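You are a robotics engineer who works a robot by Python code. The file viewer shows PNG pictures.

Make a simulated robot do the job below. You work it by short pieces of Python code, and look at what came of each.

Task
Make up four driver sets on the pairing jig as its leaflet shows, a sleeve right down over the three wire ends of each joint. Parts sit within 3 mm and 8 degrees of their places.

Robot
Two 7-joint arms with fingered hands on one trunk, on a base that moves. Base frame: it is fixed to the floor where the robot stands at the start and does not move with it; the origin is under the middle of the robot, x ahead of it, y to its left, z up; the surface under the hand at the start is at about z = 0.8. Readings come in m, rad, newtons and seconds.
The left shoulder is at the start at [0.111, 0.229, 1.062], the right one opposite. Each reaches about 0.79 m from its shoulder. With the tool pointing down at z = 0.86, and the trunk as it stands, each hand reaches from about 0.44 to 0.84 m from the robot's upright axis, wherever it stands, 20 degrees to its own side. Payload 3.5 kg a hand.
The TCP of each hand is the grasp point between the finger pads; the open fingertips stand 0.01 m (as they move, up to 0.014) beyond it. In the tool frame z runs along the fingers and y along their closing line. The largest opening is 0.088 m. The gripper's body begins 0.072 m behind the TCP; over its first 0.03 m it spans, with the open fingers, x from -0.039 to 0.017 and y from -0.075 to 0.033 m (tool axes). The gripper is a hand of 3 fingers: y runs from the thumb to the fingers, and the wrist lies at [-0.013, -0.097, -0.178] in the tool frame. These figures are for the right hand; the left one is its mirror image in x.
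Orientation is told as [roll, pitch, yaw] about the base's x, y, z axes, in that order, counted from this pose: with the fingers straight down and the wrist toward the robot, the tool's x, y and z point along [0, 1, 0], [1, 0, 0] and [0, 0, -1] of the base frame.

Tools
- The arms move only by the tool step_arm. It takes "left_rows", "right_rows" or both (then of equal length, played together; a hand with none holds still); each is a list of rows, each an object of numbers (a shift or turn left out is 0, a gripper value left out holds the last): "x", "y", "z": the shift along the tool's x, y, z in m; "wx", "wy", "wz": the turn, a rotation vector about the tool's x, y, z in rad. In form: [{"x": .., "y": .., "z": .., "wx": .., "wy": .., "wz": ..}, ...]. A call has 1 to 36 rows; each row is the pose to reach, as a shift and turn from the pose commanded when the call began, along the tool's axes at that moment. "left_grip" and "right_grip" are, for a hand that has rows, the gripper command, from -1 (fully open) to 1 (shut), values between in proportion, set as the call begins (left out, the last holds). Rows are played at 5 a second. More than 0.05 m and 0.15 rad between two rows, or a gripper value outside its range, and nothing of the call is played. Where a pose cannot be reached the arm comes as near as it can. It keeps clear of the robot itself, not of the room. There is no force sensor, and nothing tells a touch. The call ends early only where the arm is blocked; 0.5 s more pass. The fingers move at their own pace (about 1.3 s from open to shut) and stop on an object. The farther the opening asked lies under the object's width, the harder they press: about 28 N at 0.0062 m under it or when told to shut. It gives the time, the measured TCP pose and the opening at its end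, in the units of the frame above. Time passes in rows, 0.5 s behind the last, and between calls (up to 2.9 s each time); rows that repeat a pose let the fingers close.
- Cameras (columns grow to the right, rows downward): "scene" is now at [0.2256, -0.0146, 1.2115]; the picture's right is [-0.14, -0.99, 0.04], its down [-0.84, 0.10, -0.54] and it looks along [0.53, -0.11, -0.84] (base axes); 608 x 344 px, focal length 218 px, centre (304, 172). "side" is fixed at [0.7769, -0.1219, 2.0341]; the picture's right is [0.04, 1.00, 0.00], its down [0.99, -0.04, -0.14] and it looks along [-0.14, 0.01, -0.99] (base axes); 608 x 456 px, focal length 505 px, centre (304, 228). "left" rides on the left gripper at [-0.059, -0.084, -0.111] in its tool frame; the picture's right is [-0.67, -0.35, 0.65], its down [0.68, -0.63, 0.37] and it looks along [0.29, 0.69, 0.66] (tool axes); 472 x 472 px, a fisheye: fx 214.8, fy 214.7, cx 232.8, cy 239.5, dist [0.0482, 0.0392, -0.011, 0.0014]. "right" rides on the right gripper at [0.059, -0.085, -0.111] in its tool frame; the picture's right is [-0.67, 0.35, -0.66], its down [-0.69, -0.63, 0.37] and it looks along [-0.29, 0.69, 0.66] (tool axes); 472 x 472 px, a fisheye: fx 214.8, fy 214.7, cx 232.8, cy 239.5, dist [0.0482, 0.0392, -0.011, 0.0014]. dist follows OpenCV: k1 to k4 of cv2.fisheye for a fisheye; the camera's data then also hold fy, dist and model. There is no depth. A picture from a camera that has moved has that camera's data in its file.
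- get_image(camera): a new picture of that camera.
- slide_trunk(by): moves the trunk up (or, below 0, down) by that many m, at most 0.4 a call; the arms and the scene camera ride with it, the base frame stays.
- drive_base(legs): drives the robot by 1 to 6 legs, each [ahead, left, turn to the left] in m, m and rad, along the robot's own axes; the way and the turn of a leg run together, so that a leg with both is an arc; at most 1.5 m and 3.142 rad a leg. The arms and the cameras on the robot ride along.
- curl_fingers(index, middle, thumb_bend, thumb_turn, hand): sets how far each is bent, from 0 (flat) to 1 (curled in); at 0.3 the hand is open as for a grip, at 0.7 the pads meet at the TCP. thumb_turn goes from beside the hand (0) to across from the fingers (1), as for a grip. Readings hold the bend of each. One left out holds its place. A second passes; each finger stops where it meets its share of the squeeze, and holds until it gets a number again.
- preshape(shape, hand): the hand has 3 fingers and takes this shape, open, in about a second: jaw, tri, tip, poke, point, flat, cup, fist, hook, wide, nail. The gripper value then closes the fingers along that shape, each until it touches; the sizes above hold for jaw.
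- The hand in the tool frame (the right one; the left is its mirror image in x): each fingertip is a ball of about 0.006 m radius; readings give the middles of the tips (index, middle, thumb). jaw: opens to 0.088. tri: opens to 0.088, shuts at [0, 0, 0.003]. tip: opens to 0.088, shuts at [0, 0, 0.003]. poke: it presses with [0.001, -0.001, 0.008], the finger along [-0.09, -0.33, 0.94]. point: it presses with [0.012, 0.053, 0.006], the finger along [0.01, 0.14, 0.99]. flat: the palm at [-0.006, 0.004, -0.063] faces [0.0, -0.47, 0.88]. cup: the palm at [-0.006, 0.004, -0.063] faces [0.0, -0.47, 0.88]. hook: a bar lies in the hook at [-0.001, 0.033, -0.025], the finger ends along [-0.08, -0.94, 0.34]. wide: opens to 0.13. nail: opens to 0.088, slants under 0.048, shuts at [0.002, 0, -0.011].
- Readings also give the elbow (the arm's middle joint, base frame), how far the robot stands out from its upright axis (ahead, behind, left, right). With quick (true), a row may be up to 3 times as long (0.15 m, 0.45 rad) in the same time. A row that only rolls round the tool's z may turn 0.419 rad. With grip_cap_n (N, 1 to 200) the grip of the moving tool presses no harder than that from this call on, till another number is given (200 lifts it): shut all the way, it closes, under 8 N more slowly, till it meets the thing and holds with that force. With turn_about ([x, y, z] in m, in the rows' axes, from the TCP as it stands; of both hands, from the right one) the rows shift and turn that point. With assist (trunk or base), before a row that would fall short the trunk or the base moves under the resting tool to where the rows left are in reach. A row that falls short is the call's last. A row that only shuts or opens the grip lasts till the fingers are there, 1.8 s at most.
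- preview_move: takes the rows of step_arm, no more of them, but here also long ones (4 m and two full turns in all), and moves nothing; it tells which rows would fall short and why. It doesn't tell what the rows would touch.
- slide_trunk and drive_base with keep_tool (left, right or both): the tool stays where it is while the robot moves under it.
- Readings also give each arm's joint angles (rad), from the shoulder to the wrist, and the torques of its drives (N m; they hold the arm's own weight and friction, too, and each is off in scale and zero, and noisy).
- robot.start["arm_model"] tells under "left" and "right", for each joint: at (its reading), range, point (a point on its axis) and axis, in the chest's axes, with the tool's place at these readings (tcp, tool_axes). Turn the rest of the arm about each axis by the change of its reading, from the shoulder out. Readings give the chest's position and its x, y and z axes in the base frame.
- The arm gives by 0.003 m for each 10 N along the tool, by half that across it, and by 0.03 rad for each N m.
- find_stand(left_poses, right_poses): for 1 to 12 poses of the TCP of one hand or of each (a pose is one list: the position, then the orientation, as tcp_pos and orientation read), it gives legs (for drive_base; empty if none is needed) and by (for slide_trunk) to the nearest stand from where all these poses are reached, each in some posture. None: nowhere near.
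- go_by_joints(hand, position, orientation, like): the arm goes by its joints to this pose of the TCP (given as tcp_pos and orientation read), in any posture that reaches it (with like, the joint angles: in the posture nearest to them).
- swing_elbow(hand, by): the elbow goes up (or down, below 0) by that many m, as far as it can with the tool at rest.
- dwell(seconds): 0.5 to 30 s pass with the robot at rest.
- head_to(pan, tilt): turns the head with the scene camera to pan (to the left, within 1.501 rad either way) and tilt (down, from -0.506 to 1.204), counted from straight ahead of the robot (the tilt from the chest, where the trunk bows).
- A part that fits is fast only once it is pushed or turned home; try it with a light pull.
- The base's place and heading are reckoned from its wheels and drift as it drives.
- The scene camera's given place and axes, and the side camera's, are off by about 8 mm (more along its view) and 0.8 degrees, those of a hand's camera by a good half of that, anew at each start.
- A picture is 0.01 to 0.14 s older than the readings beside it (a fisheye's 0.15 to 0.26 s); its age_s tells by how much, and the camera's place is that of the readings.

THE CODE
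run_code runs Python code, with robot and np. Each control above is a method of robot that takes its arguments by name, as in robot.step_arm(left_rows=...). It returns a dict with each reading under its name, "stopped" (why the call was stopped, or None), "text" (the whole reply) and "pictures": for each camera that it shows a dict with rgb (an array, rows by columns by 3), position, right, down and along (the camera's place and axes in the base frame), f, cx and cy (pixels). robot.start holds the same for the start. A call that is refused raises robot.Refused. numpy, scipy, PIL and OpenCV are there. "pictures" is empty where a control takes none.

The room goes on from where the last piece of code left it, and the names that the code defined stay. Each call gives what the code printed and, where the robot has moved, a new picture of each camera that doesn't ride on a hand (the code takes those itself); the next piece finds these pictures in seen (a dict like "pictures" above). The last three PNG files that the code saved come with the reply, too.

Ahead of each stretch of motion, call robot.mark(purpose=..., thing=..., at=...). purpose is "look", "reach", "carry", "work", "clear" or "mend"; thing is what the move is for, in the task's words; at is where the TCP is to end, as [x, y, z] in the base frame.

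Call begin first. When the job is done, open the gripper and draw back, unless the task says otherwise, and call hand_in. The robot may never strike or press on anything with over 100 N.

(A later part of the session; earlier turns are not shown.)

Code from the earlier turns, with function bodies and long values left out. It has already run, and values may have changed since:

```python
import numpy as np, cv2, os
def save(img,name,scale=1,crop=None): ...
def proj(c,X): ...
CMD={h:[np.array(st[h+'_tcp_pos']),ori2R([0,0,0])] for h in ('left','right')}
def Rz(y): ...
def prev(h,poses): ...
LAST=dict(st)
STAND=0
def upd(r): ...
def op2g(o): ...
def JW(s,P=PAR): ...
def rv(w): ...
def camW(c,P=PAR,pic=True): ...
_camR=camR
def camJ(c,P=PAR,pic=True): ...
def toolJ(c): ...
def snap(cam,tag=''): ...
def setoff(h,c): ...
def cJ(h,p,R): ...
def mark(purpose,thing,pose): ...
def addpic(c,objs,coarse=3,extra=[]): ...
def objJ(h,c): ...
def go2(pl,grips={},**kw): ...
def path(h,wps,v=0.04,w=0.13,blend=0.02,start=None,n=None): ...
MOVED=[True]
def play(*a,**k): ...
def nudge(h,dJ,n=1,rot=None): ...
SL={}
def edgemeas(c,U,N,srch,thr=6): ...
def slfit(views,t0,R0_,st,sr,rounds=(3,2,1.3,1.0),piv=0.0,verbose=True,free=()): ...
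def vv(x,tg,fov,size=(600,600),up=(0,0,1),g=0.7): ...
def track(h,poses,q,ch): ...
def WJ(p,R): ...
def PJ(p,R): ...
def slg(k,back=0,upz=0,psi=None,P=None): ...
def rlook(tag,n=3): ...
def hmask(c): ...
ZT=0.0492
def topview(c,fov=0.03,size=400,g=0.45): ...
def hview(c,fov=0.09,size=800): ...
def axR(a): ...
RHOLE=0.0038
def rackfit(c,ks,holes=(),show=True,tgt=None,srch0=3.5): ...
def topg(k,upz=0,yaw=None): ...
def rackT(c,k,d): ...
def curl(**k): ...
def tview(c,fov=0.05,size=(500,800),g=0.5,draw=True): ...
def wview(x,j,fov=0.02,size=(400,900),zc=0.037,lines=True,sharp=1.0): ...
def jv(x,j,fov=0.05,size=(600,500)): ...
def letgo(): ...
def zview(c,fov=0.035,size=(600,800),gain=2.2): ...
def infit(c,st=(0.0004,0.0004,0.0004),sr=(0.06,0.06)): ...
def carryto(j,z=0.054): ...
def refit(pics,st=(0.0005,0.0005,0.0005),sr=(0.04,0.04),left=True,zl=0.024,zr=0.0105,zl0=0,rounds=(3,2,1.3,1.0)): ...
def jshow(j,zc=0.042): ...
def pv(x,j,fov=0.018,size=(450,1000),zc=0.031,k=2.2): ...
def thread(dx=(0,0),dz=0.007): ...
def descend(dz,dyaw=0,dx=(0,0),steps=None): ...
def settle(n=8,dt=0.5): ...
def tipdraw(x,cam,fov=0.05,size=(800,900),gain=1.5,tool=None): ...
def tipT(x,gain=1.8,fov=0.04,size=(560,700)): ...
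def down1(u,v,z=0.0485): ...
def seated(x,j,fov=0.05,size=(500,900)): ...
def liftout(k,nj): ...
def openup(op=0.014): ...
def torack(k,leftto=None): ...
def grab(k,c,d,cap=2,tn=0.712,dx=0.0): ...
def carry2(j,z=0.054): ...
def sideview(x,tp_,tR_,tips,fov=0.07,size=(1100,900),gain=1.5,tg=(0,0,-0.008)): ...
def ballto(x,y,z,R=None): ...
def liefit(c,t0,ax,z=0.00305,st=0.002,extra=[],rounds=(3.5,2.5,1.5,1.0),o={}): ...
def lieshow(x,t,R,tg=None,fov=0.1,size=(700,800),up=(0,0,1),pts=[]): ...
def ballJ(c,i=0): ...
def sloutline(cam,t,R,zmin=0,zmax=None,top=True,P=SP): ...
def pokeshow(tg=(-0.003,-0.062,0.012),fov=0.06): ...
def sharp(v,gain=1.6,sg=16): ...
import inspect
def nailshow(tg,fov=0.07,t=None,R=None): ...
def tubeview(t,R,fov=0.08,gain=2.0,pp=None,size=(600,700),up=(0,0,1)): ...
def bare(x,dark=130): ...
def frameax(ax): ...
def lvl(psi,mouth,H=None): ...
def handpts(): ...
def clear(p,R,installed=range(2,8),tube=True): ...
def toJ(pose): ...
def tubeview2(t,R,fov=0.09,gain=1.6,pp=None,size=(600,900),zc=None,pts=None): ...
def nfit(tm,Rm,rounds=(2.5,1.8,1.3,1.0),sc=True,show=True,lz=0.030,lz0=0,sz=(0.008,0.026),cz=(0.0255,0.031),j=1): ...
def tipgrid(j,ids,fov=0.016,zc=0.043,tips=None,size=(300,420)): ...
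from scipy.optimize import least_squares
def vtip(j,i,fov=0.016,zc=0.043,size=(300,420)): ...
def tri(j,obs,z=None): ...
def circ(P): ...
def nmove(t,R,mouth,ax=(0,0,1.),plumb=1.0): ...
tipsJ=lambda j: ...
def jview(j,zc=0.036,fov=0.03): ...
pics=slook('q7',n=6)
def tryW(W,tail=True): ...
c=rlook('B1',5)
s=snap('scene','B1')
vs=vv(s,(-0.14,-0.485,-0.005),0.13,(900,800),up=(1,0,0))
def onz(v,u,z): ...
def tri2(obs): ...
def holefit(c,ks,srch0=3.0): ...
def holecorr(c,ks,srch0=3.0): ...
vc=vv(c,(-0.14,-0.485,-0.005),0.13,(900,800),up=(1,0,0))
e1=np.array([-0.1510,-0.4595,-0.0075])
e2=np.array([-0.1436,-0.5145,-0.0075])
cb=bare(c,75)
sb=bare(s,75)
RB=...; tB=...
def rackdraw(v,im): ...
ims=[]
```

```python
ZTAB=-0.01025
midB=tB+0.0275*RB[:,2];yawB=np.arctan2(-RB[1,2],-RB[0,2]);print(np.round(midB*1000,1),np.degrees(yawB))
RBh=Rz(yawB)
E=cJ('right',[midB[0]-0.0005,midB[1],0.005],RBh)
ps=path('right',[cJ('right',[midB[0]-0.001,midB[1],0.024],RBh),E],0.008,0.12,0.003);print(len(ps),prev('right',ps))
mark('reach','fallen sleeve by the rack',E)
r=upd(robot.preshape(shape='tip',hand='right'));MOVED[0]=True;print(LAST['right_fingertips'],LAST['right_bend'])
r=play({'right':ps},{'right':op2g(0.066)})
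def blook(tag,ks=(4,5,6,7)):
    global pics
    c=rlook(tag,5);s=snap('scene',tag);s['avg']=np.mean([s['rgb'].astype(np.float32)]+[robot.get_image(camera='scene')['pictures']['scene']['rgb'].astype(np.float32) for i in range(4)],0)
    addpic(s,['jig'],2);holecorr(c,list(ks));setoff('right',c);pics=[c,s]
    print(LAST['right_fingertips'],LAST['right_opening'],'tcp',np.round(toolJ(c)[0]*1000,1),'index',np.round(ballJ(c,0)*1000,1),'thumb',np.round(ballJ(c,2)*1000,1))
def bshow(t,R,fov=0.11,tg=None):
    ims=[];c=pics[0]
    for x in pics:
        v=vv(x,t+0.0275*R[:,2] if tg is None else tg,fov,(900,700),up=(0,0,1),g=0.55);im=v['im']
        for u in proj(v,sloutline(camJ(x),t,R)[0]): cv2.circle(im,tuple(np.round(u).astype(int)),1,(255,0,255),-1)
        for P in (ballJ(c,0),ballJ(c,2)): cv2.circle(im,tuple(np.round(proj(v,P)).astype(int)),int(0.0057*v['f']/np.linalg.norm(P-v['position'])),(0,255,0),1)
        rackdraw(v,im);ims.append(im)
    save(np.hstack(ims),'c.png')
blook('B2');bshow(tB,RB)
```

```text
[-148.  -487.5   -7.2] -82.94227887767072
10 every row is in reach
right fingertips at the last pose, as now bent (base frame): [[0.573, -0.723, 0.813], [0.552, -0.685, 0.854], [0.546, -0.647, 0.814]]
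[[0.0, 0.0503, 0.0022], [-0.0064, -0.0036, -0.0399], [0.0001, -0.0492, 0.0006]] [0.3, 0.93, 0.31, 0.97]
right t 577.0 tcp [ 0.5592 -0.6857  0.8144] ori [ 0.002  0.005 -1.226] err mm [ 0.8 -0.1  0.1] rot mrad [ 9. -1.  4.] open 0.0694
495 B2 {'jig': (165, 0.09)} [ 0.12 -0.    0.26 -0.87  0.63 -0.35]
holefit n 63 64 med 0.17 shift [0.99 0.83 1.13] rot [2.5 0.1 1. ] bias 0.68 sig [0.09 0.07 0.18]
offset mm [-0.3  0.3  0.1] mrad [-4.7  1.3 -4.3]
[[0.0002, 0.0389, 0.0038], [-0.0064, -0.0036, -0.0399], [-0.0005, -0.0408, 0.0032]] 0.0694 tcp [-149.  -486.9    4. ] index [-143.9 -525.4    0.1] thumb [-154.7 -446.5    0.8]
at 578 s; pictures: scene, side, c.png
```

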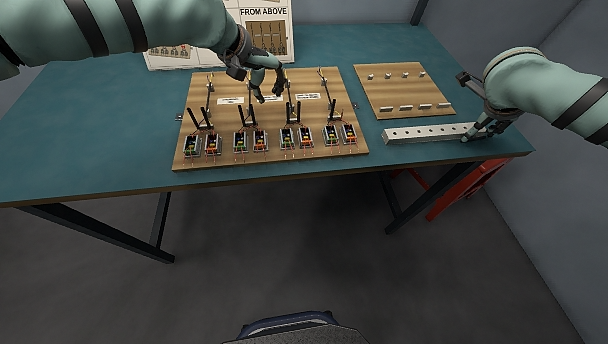

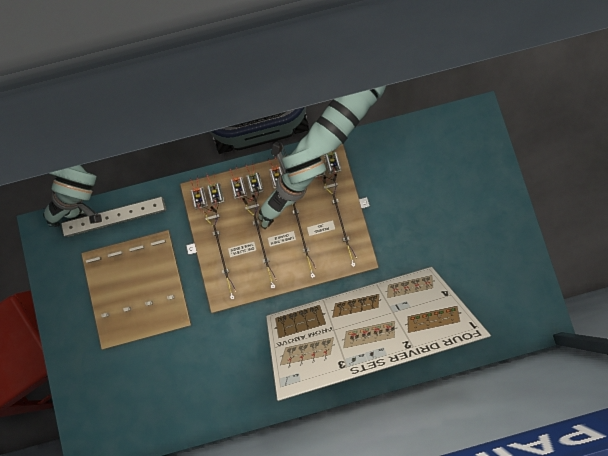

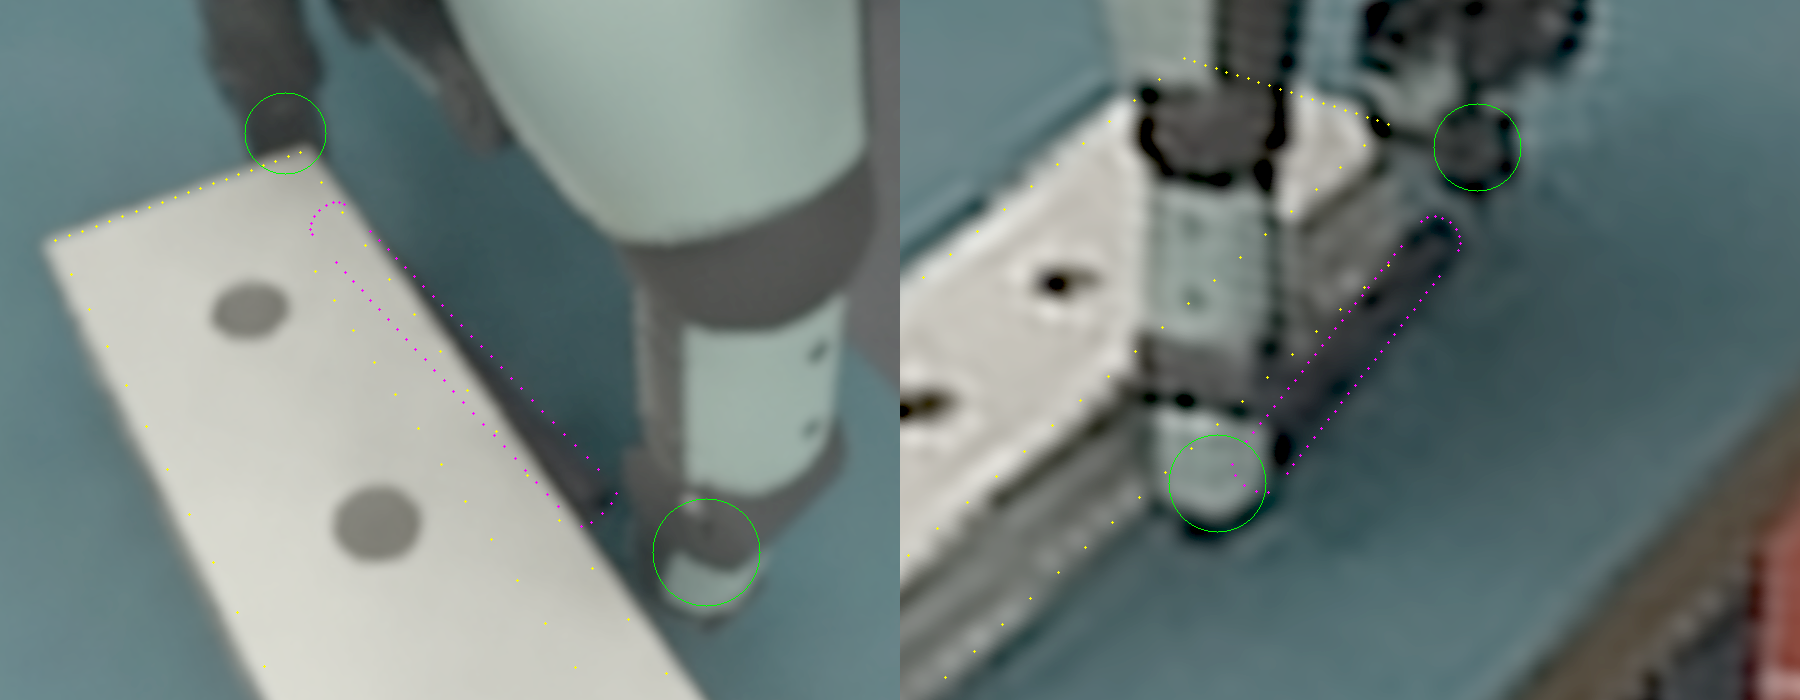

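```python
ps=[nudge('right',[0.0010,-0.0014,-0.0025]),nudge('right',[0.0010,-0.0014,-0.0040])]
r=play({'right':ps},{})
blook('B3');bshow(tB,RB)
```

```text
right t 578.2 tcp [ 0.5603 -0.6862  0.8099] ori [ 0.002  0.005 -1.226] err mm [ 0.6  0.5 -0.4] rot mrad [ 9. -1.  4.] open 0.0694
497 B3 {'jig': (165, 0.09)} [ 0.14 -0.    0.24 -0.91  0.6  -0.35]
holefit n 62 64 med 0.2 shift [0.2  1.04 0.48] rot [2.8 0.2 0.9] bias 0.75 sig [0.09 0.06 0.16]
offset mm [-0.3  1.3  0.1] mrad [-4.4  0.9 -3.9]
[[0.0002, 0.0389, 0.0038], [-0.0064, -0.0036, -0.0399], [-0.0005, -0.0408, 0.0032]] 0.0694 tcp [-148.3 -489.3    0. ] index [-143.1 -527.8   -3.8] thumb [-153.9 -448.8   -3.1]
at 579 s; pictures: scene, side, c.png
```

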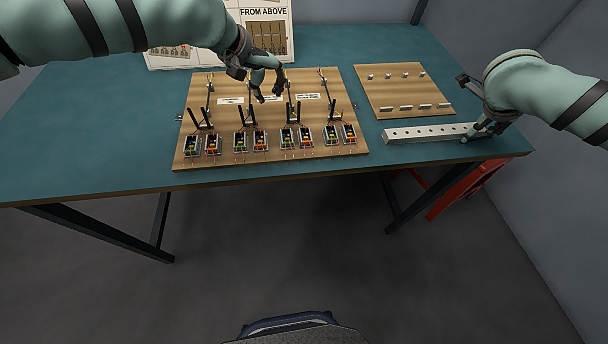

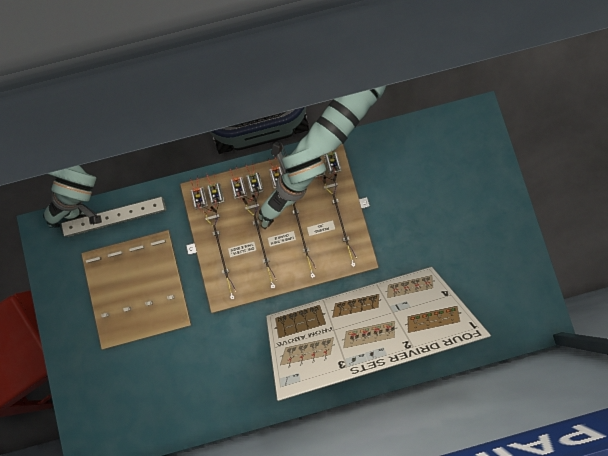

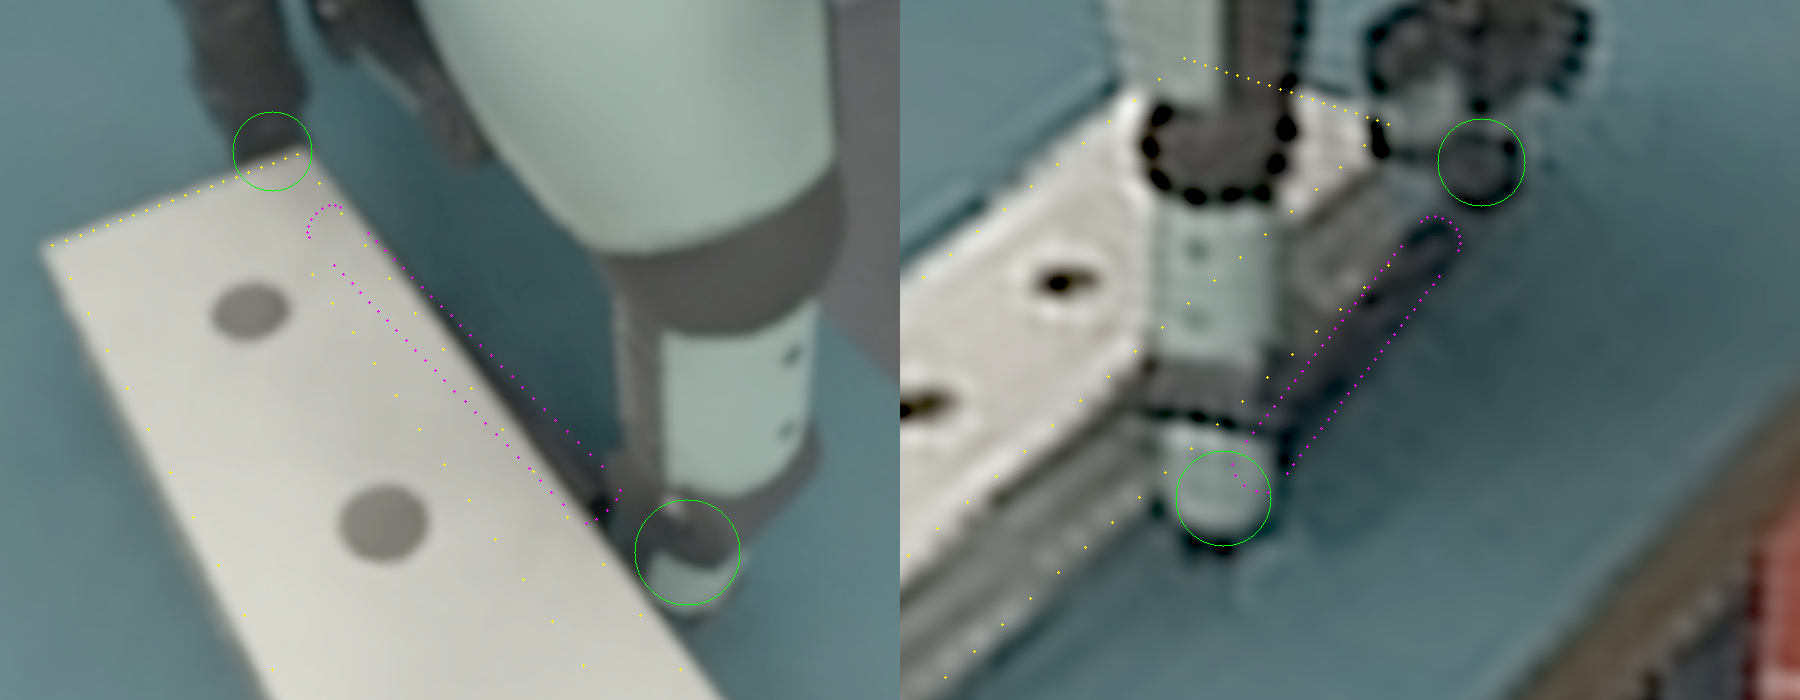

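```python
r=play({'right':[CMD['right']]},{'right':1.0},grip_cap_n=4)
print(LAST['right_fingertips'],LAST['right_opening'])
blook('B4');bshow(tB,RB)
```

```text
right t 580.4 tcp [ 0.5603 -0.6862  0.8102] ori [ 0.002  0.005 -1.226] err mm [ 0.6  0.5 -0.1] rot mrad [ 9. -1.  4.] open 0.055
[[0.0002, 0.0329, 0.0046], [-0.0065, -0.003, -0.0439], [-0.0002, -0.0323, 0.0033]] 0.055
499 B4 {'jig': (165, 0.09)} [ 0.11  0.01  0.23 -0.83  0.68 -0.34]
holefit n 64 64 med 0.2 shift [0.17 0.99 0.5 ] rot [3.  0.1 1.1] bias 0.75 sig [0.09 0.06 0.17]
offset mm [-0.3  1.2 -0.1] mrad [-4.   1.  -3.8]
[[0.0002, 0.0329, 0.0046], [-0.0072, -0.0026, -0.046], [-0.0001, -0.0315, 0.0029]] 0.0548 tcp [-148.3 -489.2    0.2] index [-143.9 -521.8   -4.4] thumb [-152.4 -458.    -2.7]
at 581 s; pictures: scene, side, c.png
```

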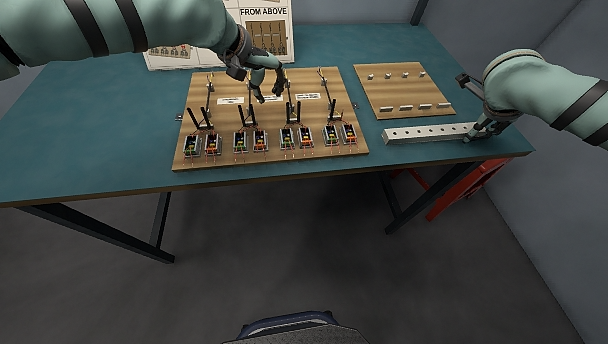

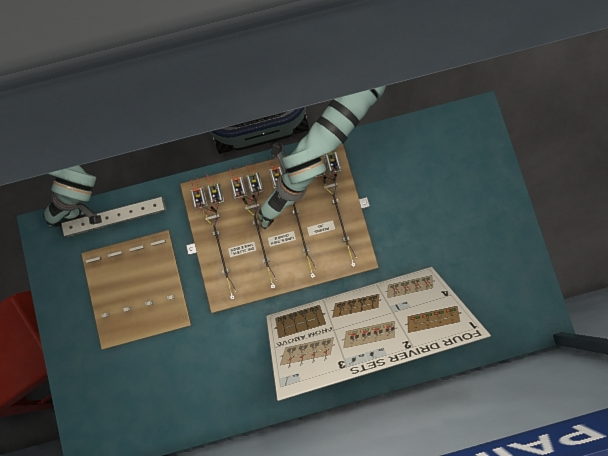

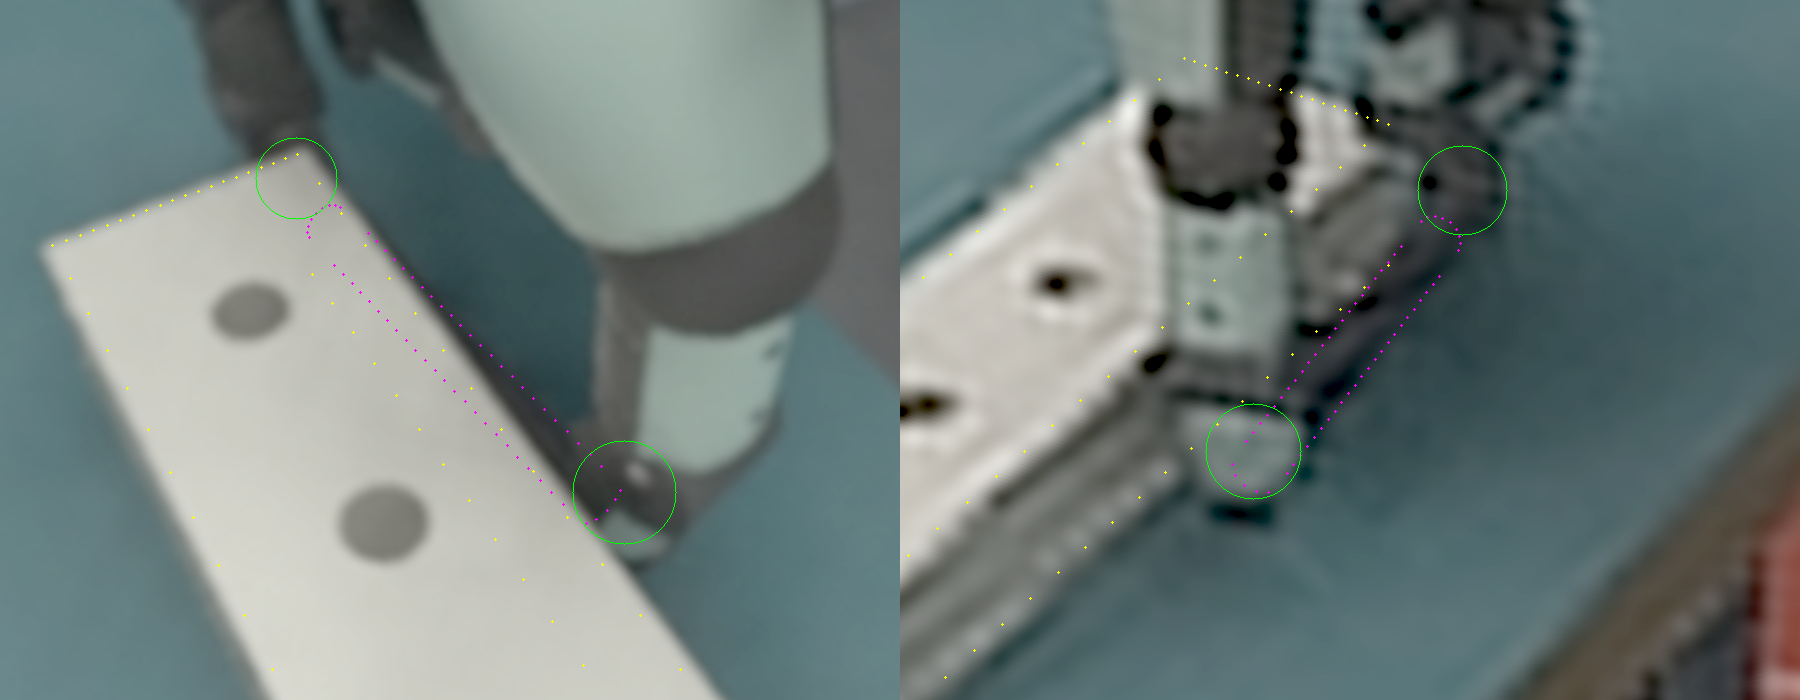

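```python
W=[nudge('right',[-0.002,-0.003,0.0035]),nudge('right',[-0.003,-0.067,0.0035]),nudge('right',[0.011,-0.078,0.003]),nudge('right',[0.012,-0.078,0.0002])]
ps=path('right',W,0.008,0.1,0.003);print(len(ps))
mark('carry','fallen sleeve by the rack',W[-1])
r=go2({'right':ps})
print(LAST['right_fingertips'],LAST['right_opening'])
blook('B5',(5,6,7));c,s=pics
b,th=ballJ(c,0),ballJ(c,2);ax=th-b;ax[2]=0;RB=frameax(ax);tB=np.r_[((b+th)/2)[:2],-0.0072]-0.0275*RB[:,2]
bshow(tB,RB)
```

```text
13
right t 584.0 tcp [ 0.5891 -0.7591  0.8101] ori [ 0.002  0.005 -1.226] err mm [ 0.9  1.2 -0.4] rot mrad [ 9. -1.  4.] open 0.0548
[[0.0002, 0.0329, 0.0046], [-0.0072, -0.0026, -0.046], [-0.0001, -0.0315, 0.0029]] 0.0548
501 B5 {'jig': (164, 0.09)} [ 0.16  0.01  0.26 -0.87  0.62 -0.27]
holefit n 28 48 med 0.08 shift [-0.02  1.51  0.3 ] rot [0.9 0.1 1.8] bias 0.86 sig [0.15 0.06 0.37]
offset mm [-0.9  0.4  0. ] mrad [-6.2  0.4 -3. ]
[[0.0002, 0.0329, 0.0046], [-0.0072, -0.0026, -0.046], [-0.0001, -0.0315, 0.0029]] 0.0548 tcp [-135.5 -566.5    0.3] index [-131.2 -599.1   -4.4] thumb [-139.6 -535.3   -2.5]
at 584 s; pictures: scene, side, c.png
```

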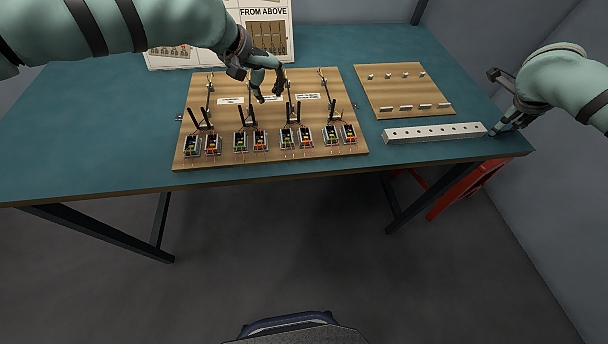

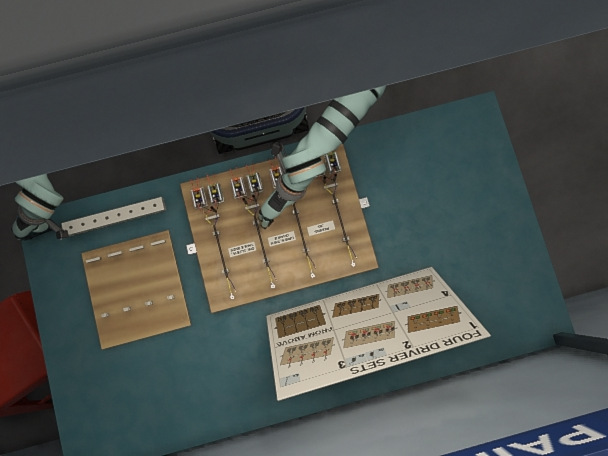

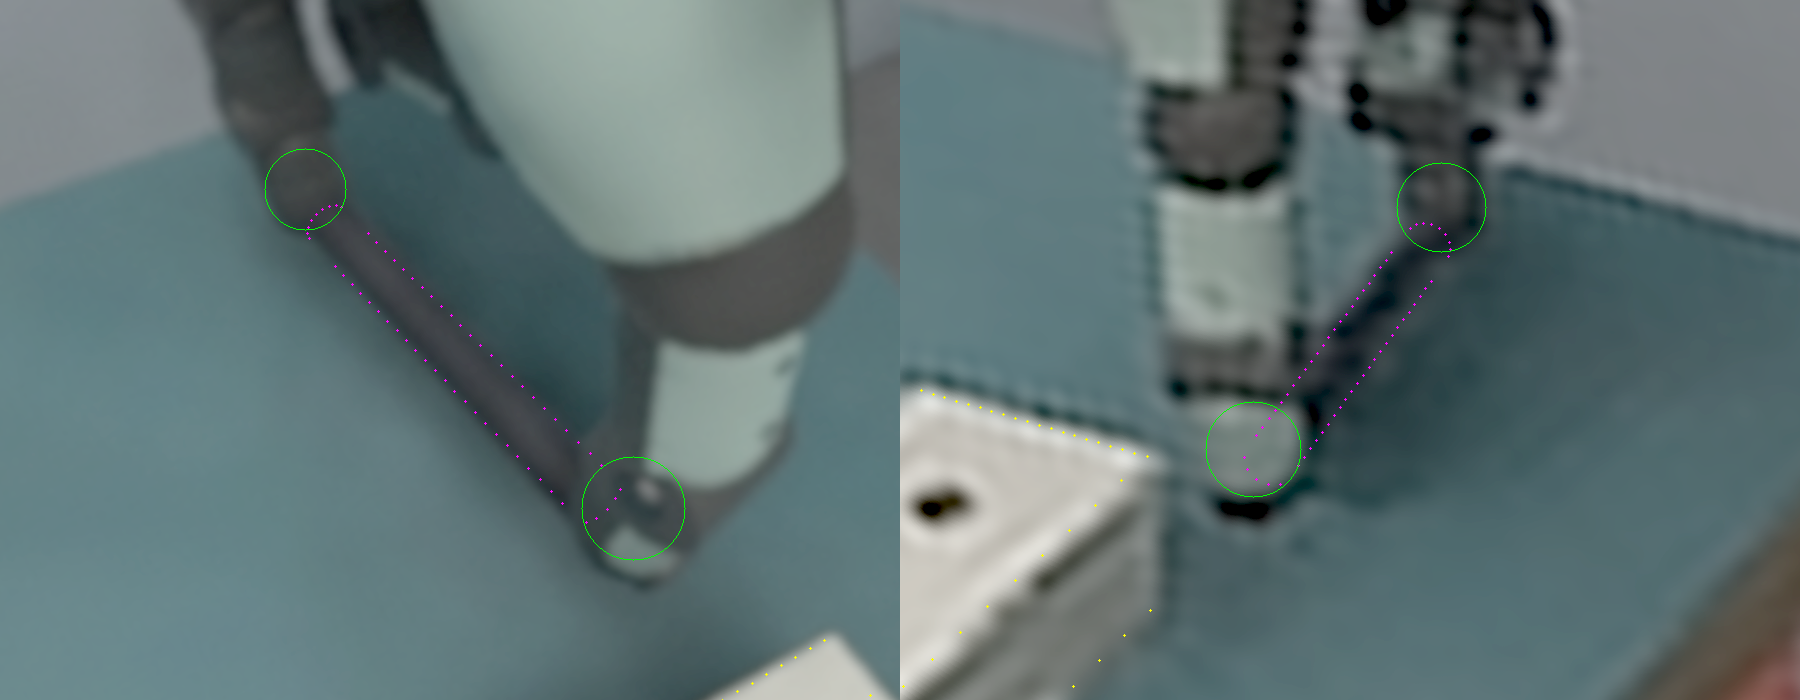

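```python
endB=tB+0.055*RB[:,2];yawN=np.arctan2(RB[1,2],RB[0,2])-np.pi/2;RN=Rz(yawN);print(np.degrees(yawN),np.round(RN[:,0],2))
pN=endB-0.011*RB[:,2]
E=cJ('right',[pN[0],pN[1],0.028],RN)
w1=nudge('right',[0,0,0.016])
ps=[CMD['right']]+path('right',[w1,E],0.01,0.14,0.004);print(len(ps))
mark('reach','fallen sleeve by the rack',E)
r=go2({'right':ps},{'right':op2g(0.066)})
r=upd(robot.preshape(shape='nail',hand='right'));MOVED[0]=True
ps=[cJ('right',[pN[0],pN[1],z],RN) for z in (0.027,0.025,0.022,0.017,0.011,0.006,0.004)]
r=play({'right':ps},{'right':op2g(0.017)},grip_cap_n=10)
print(LAST['right_joint angles'])
c=rlook('B6',5);save(c['rgb'],'d.png')
```

```text
7.508280759653256 [-0.13  0.99  0.  ]
16
right t 588.8 tcp [ 0.5845 -0.7452  0.8368] ori [0.001 0.006 0.345] err mm [ 1.6  0.2 -1.4] rot mrad [ 5.  6. -0.] open 0.0689
right t 591.5 tcp [ 0.5858 -0.7464  0.812 ] ori [0.001 0.006 0.345] err mm [ 2.9 -1.  -2.2] rot mrad [ 5.  6. -0.] open 0.0192
[0.469, 1.703, -0.414, 1.375, 2.178, -0.846, -0.133]
at 592 s; pictures: scene, side, d.png
```

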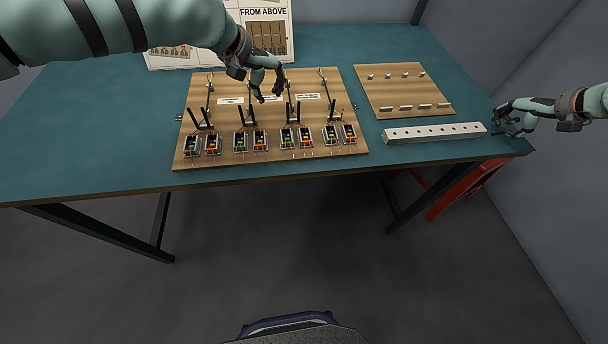

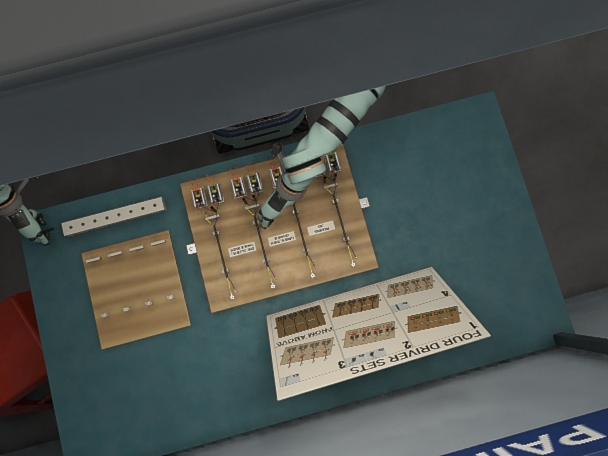

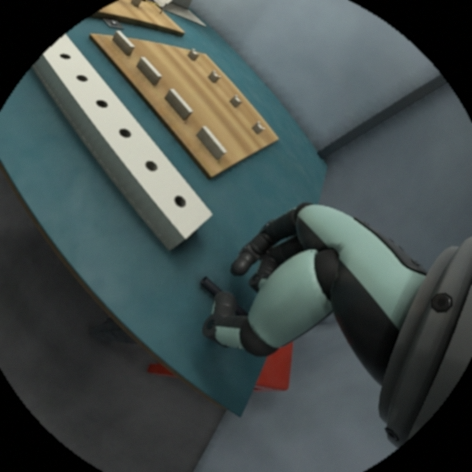

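```python
blook('B7',(2,3,4,5,6,7));c,s=pics;bshow(tB,RB,fov=0.08,tg=tB+0.04*RB[:,2]+[0,0,0.006])
```

```text
504 B7 {'jig': (165, 0.09)} [ 0.02 -0.02  0.22 -0.82  0.54 -0.31]
holefit n 92 96 med 0.1 shift [ 1.    0.26 -0.45] rot [ 0.6 -0.1 -0.1] bias 0.0 sig [0.31 0.13 0.32]
offset mm [-1.6  1.4  0.5] mrad [-4.1 -3.5  0.2]
[[0.0024, 0.0143, -0.0113], [-0.0064, -0.0034, -0.0402], [0.0023, -0.0157, -0.0119]] 0.0177 tcp [-137.1 -552.     3.5] index [-123.2 -547.8   14.7] thumb [-152.9 -551.7   15.5]
at 592 s; pictures: c.png
```

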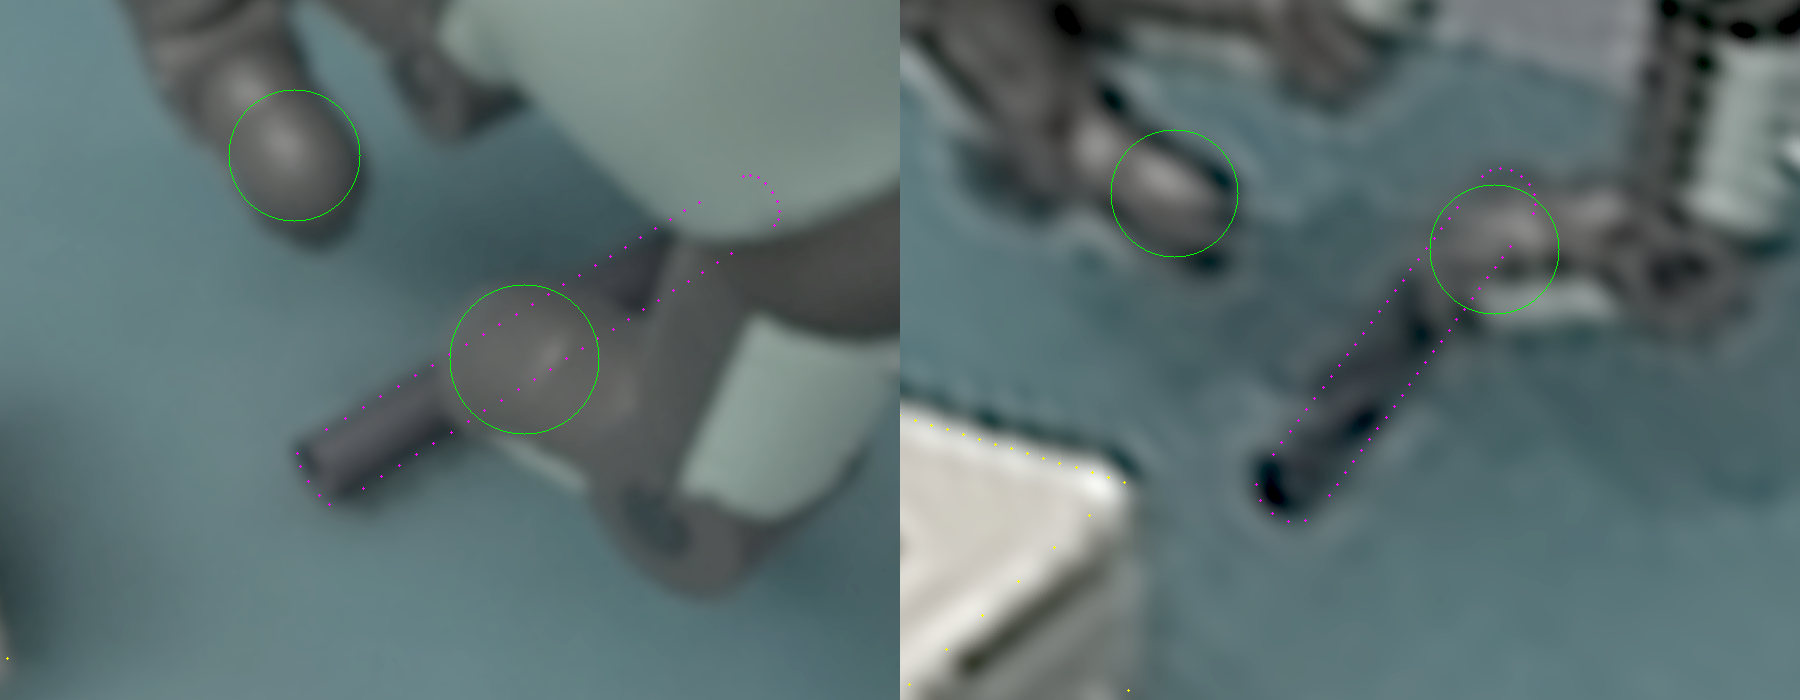

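```python
tp,tR=toolJ(pics[0]);dz=-0.0128-tp[2];print(dz)
ps=[nudge('right',[0.0006,0.0005,dz*f]) for f in (0.36,0.66,0.86,0.96,1.0)]
mark('reach','fallen sleeve by the rack',ps[-1])
r=play({'right':ps},{})
print(LAST['right_joint torques'])
blook('B8',(2,3,4,5,6,7));c,s=pics;bshow(tB,RB,fov=0.06,tg=tB+0.043*RB[:,2]+[0,0,0.003])
```

```text
-0.016297339083716243
right t 593.5 tcp [ 0.5869 -0.7448  0.7975] ori [-0.001  0.006  0.345] err mm [ 3.6 -0.  -0.4] rot mrad [ 3.  5. -0.] open 0.0174
[7.72, 17.46, 7.16, -1.87, 0.13, 0.18, 0.01]
506 B8 {'jig': (165, 0.08)} [ 0.04 -0.01  0.23 -0.82  0.56 -0.31]
holefit n 80 96 med 0.11 shift [1.2  0.04 0.48] rot [-0.7  0.6 -2.1] bias 0.06 sig [0.32 0.14 0.29]
offset mm [-1.4  0.2  0.4] mrad [-5.2 -4.  -1.1]
[[0.0024, 0.0143, -0.0113], [-0.0074, -0.003, -0.0393], [0.0023, -0.0157, -0.0119]] 0.0174 tcp [-136.4 -550.3  -12.7] index [-122.5 -546.    -1.5] thumb [-152.2 -550.    -0.7]
at 594 s; pictures: scene, side, c.png
```

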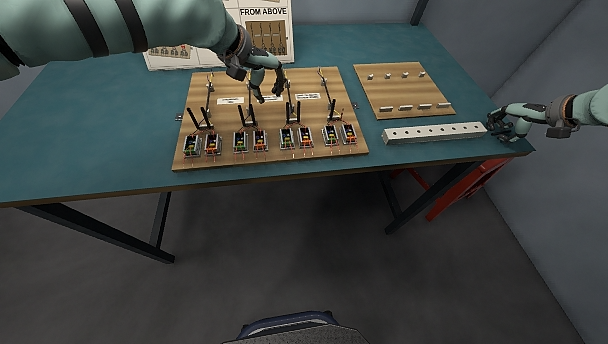

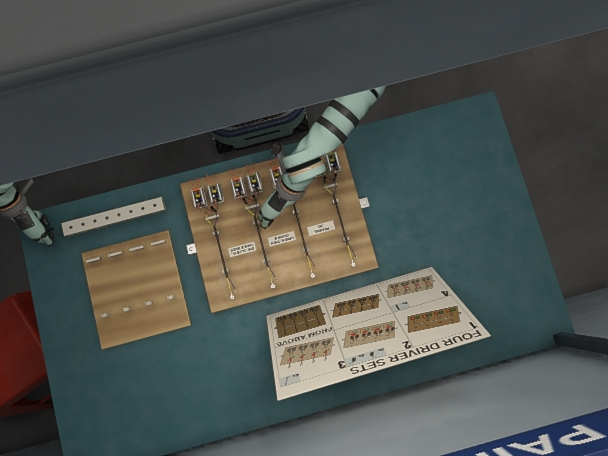

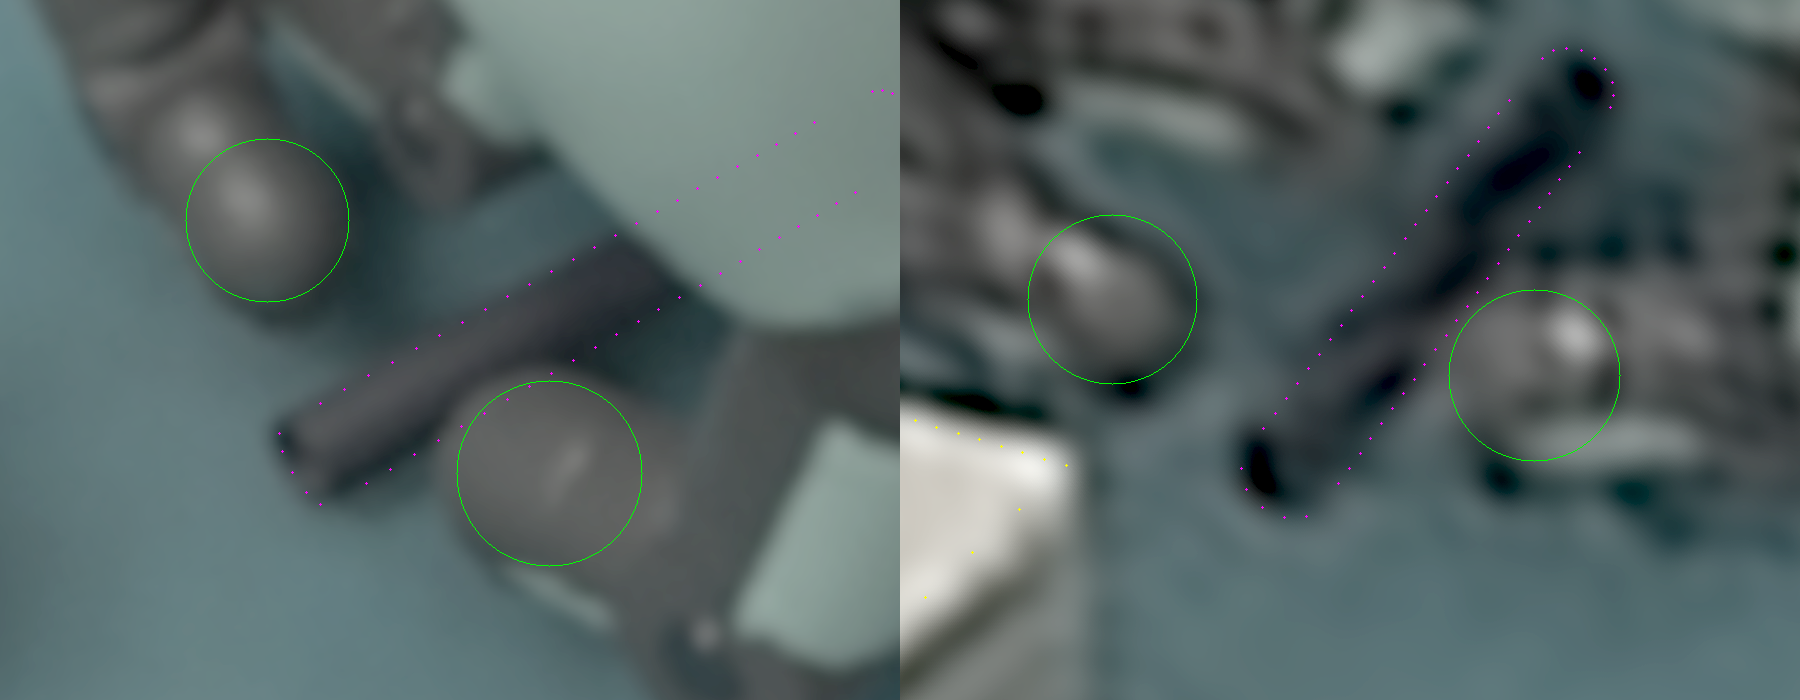

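```python
r=play({'right':[CMD['right']]},{'right':1.0},grip_cap_n=5)
print(LAST['right_fingertips'],LAST['right_opening'],LAST['right_bend'])
blook('B9',(2,3,4,5,6,7));c,s=pics;bshow(tB,RB,fov=0.06,tg=tB+0.043*RB[:,2]+[0,0,0.003])
```

```text
right t 595.7 tcp [ 0.5869 -0.7453  0.7974] ori [0.001 0.006 0.345] err mm [ 3.6 -0.5 -0.5] rot mrad [ 5.  6. -0.] open 0.0019
[[0.0038, 0.0063, -0.01], [-0.0066, -0.003, -0.0436], [0.0022, -0.0103, -0.012]] 0.0019 [0.75, 0.96, 0.5, 1.0]
508 B9 {'jig': (165, 0.09)} [ 0.06 -0.01  0.23 -0.83  0.53 -0.37]
holefit n 80 96 med 0.1 shift [ 1.24 -0.03  0.33] rot [-0.8  0.2 -1.7] bias 0.04 sig [0.32 0.14 0.29]
offset mm [-1.3  0.3  0.2] mrad [-5.2 -4.4 -0.6]
[[0.0038, 0.0063, -0.01], [-0.0069, -0.0025, -0.0465], [0.0022, -0.0103, -0.012]] 0.0019 tcp [-136.5 -550.3  -12.5] index [-130.7 -545.7   -2.5] thumb [-146.9 -549.4   -0.4]
at 596 s; pictures: scene, side, c.png
```

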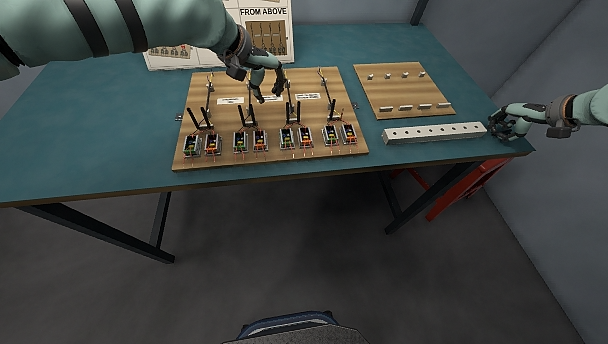

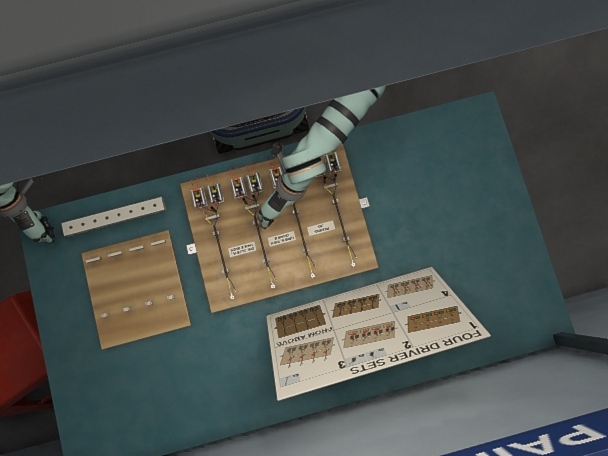

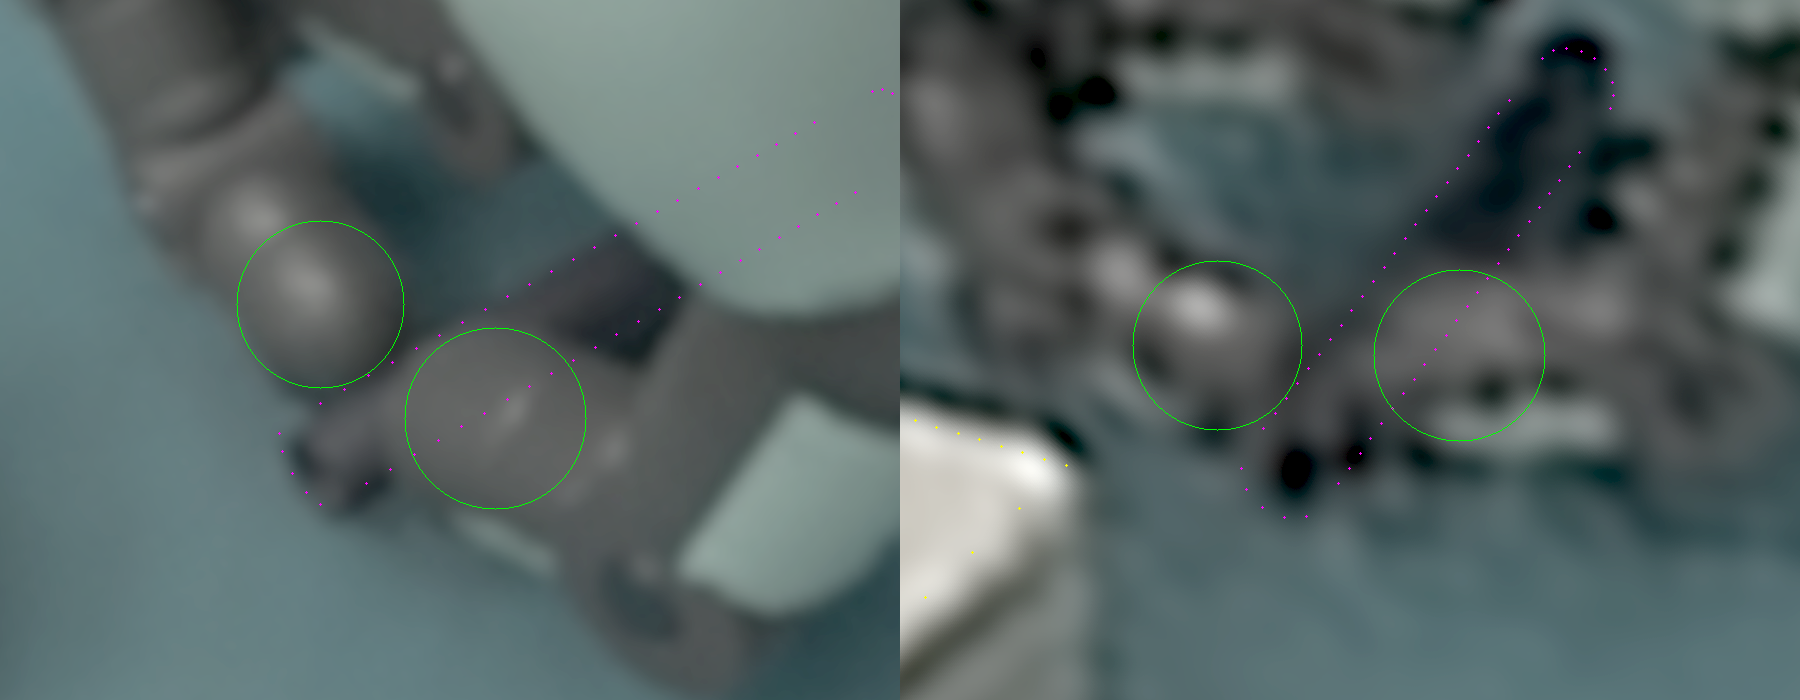

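```python
ps=[nudge('right',[0,0,dz]) for dz in (0.006,0.012)]
mark('carry','sleeve for set 4',ps[-1])
r=play({'right':ps},{})
print(LAST['right_fingertips'],LAST['right_opening'],LAST['right_bend'])
blook('B10',(2,3,4,5,6,7));c,s=pics
t1,R1=objJ('right',c);print(np.round(t1*1000,1),np.round(R1[:,2],3));bshow(t1,R1,fov=0.07,tg=t1+0.035*R1[:,2]+[0,0,0.0])
```

```text
right t 597.0 tcp [ 0.5846 -0.7439  0.809 ] ori [-0.002  0.006  0.345] err mm [ 1.3  0.9 -0.9] rot mrad [ 2.  5. -0.] open 0.0018
[[0.0038, 0.0063, -0.01], [-0.0075, -0.0023, -0.048], [0.0022, -0.0103, -0.012]] 0.0018 [0.75, 0.99, 0.5, 1.0]
510 B10 {'jig': (165, 0.08)} [ 0.08 -0.01  0.24 -0.88  0.54 -0.29]
holefit n 89 96 med 0.11 shift [ 0.86  1.49 -0.72] rot [-0.3  0.1  0.5] bias 0.01 sig [0.3  0.13 0.31]
offset mm [-1.6  0.2  0. ] mrad [-4.4 -3.6  0.8]
[[0.0038, 0.0063, -0.01], [-0.0075, -0.0023, -0.048], [0.0022, -0.0103, -0.012]] 0.0018 tcp [-136.2 -550.3   -0.3] index [-130.4 -545.7    9.7] thumb [-146.7 -549.4   11.7]
[-128.6 -591.4    5.6] [-0.23   0.973 -0.029]
at 597 s; pictures: scene, side, c.png
```

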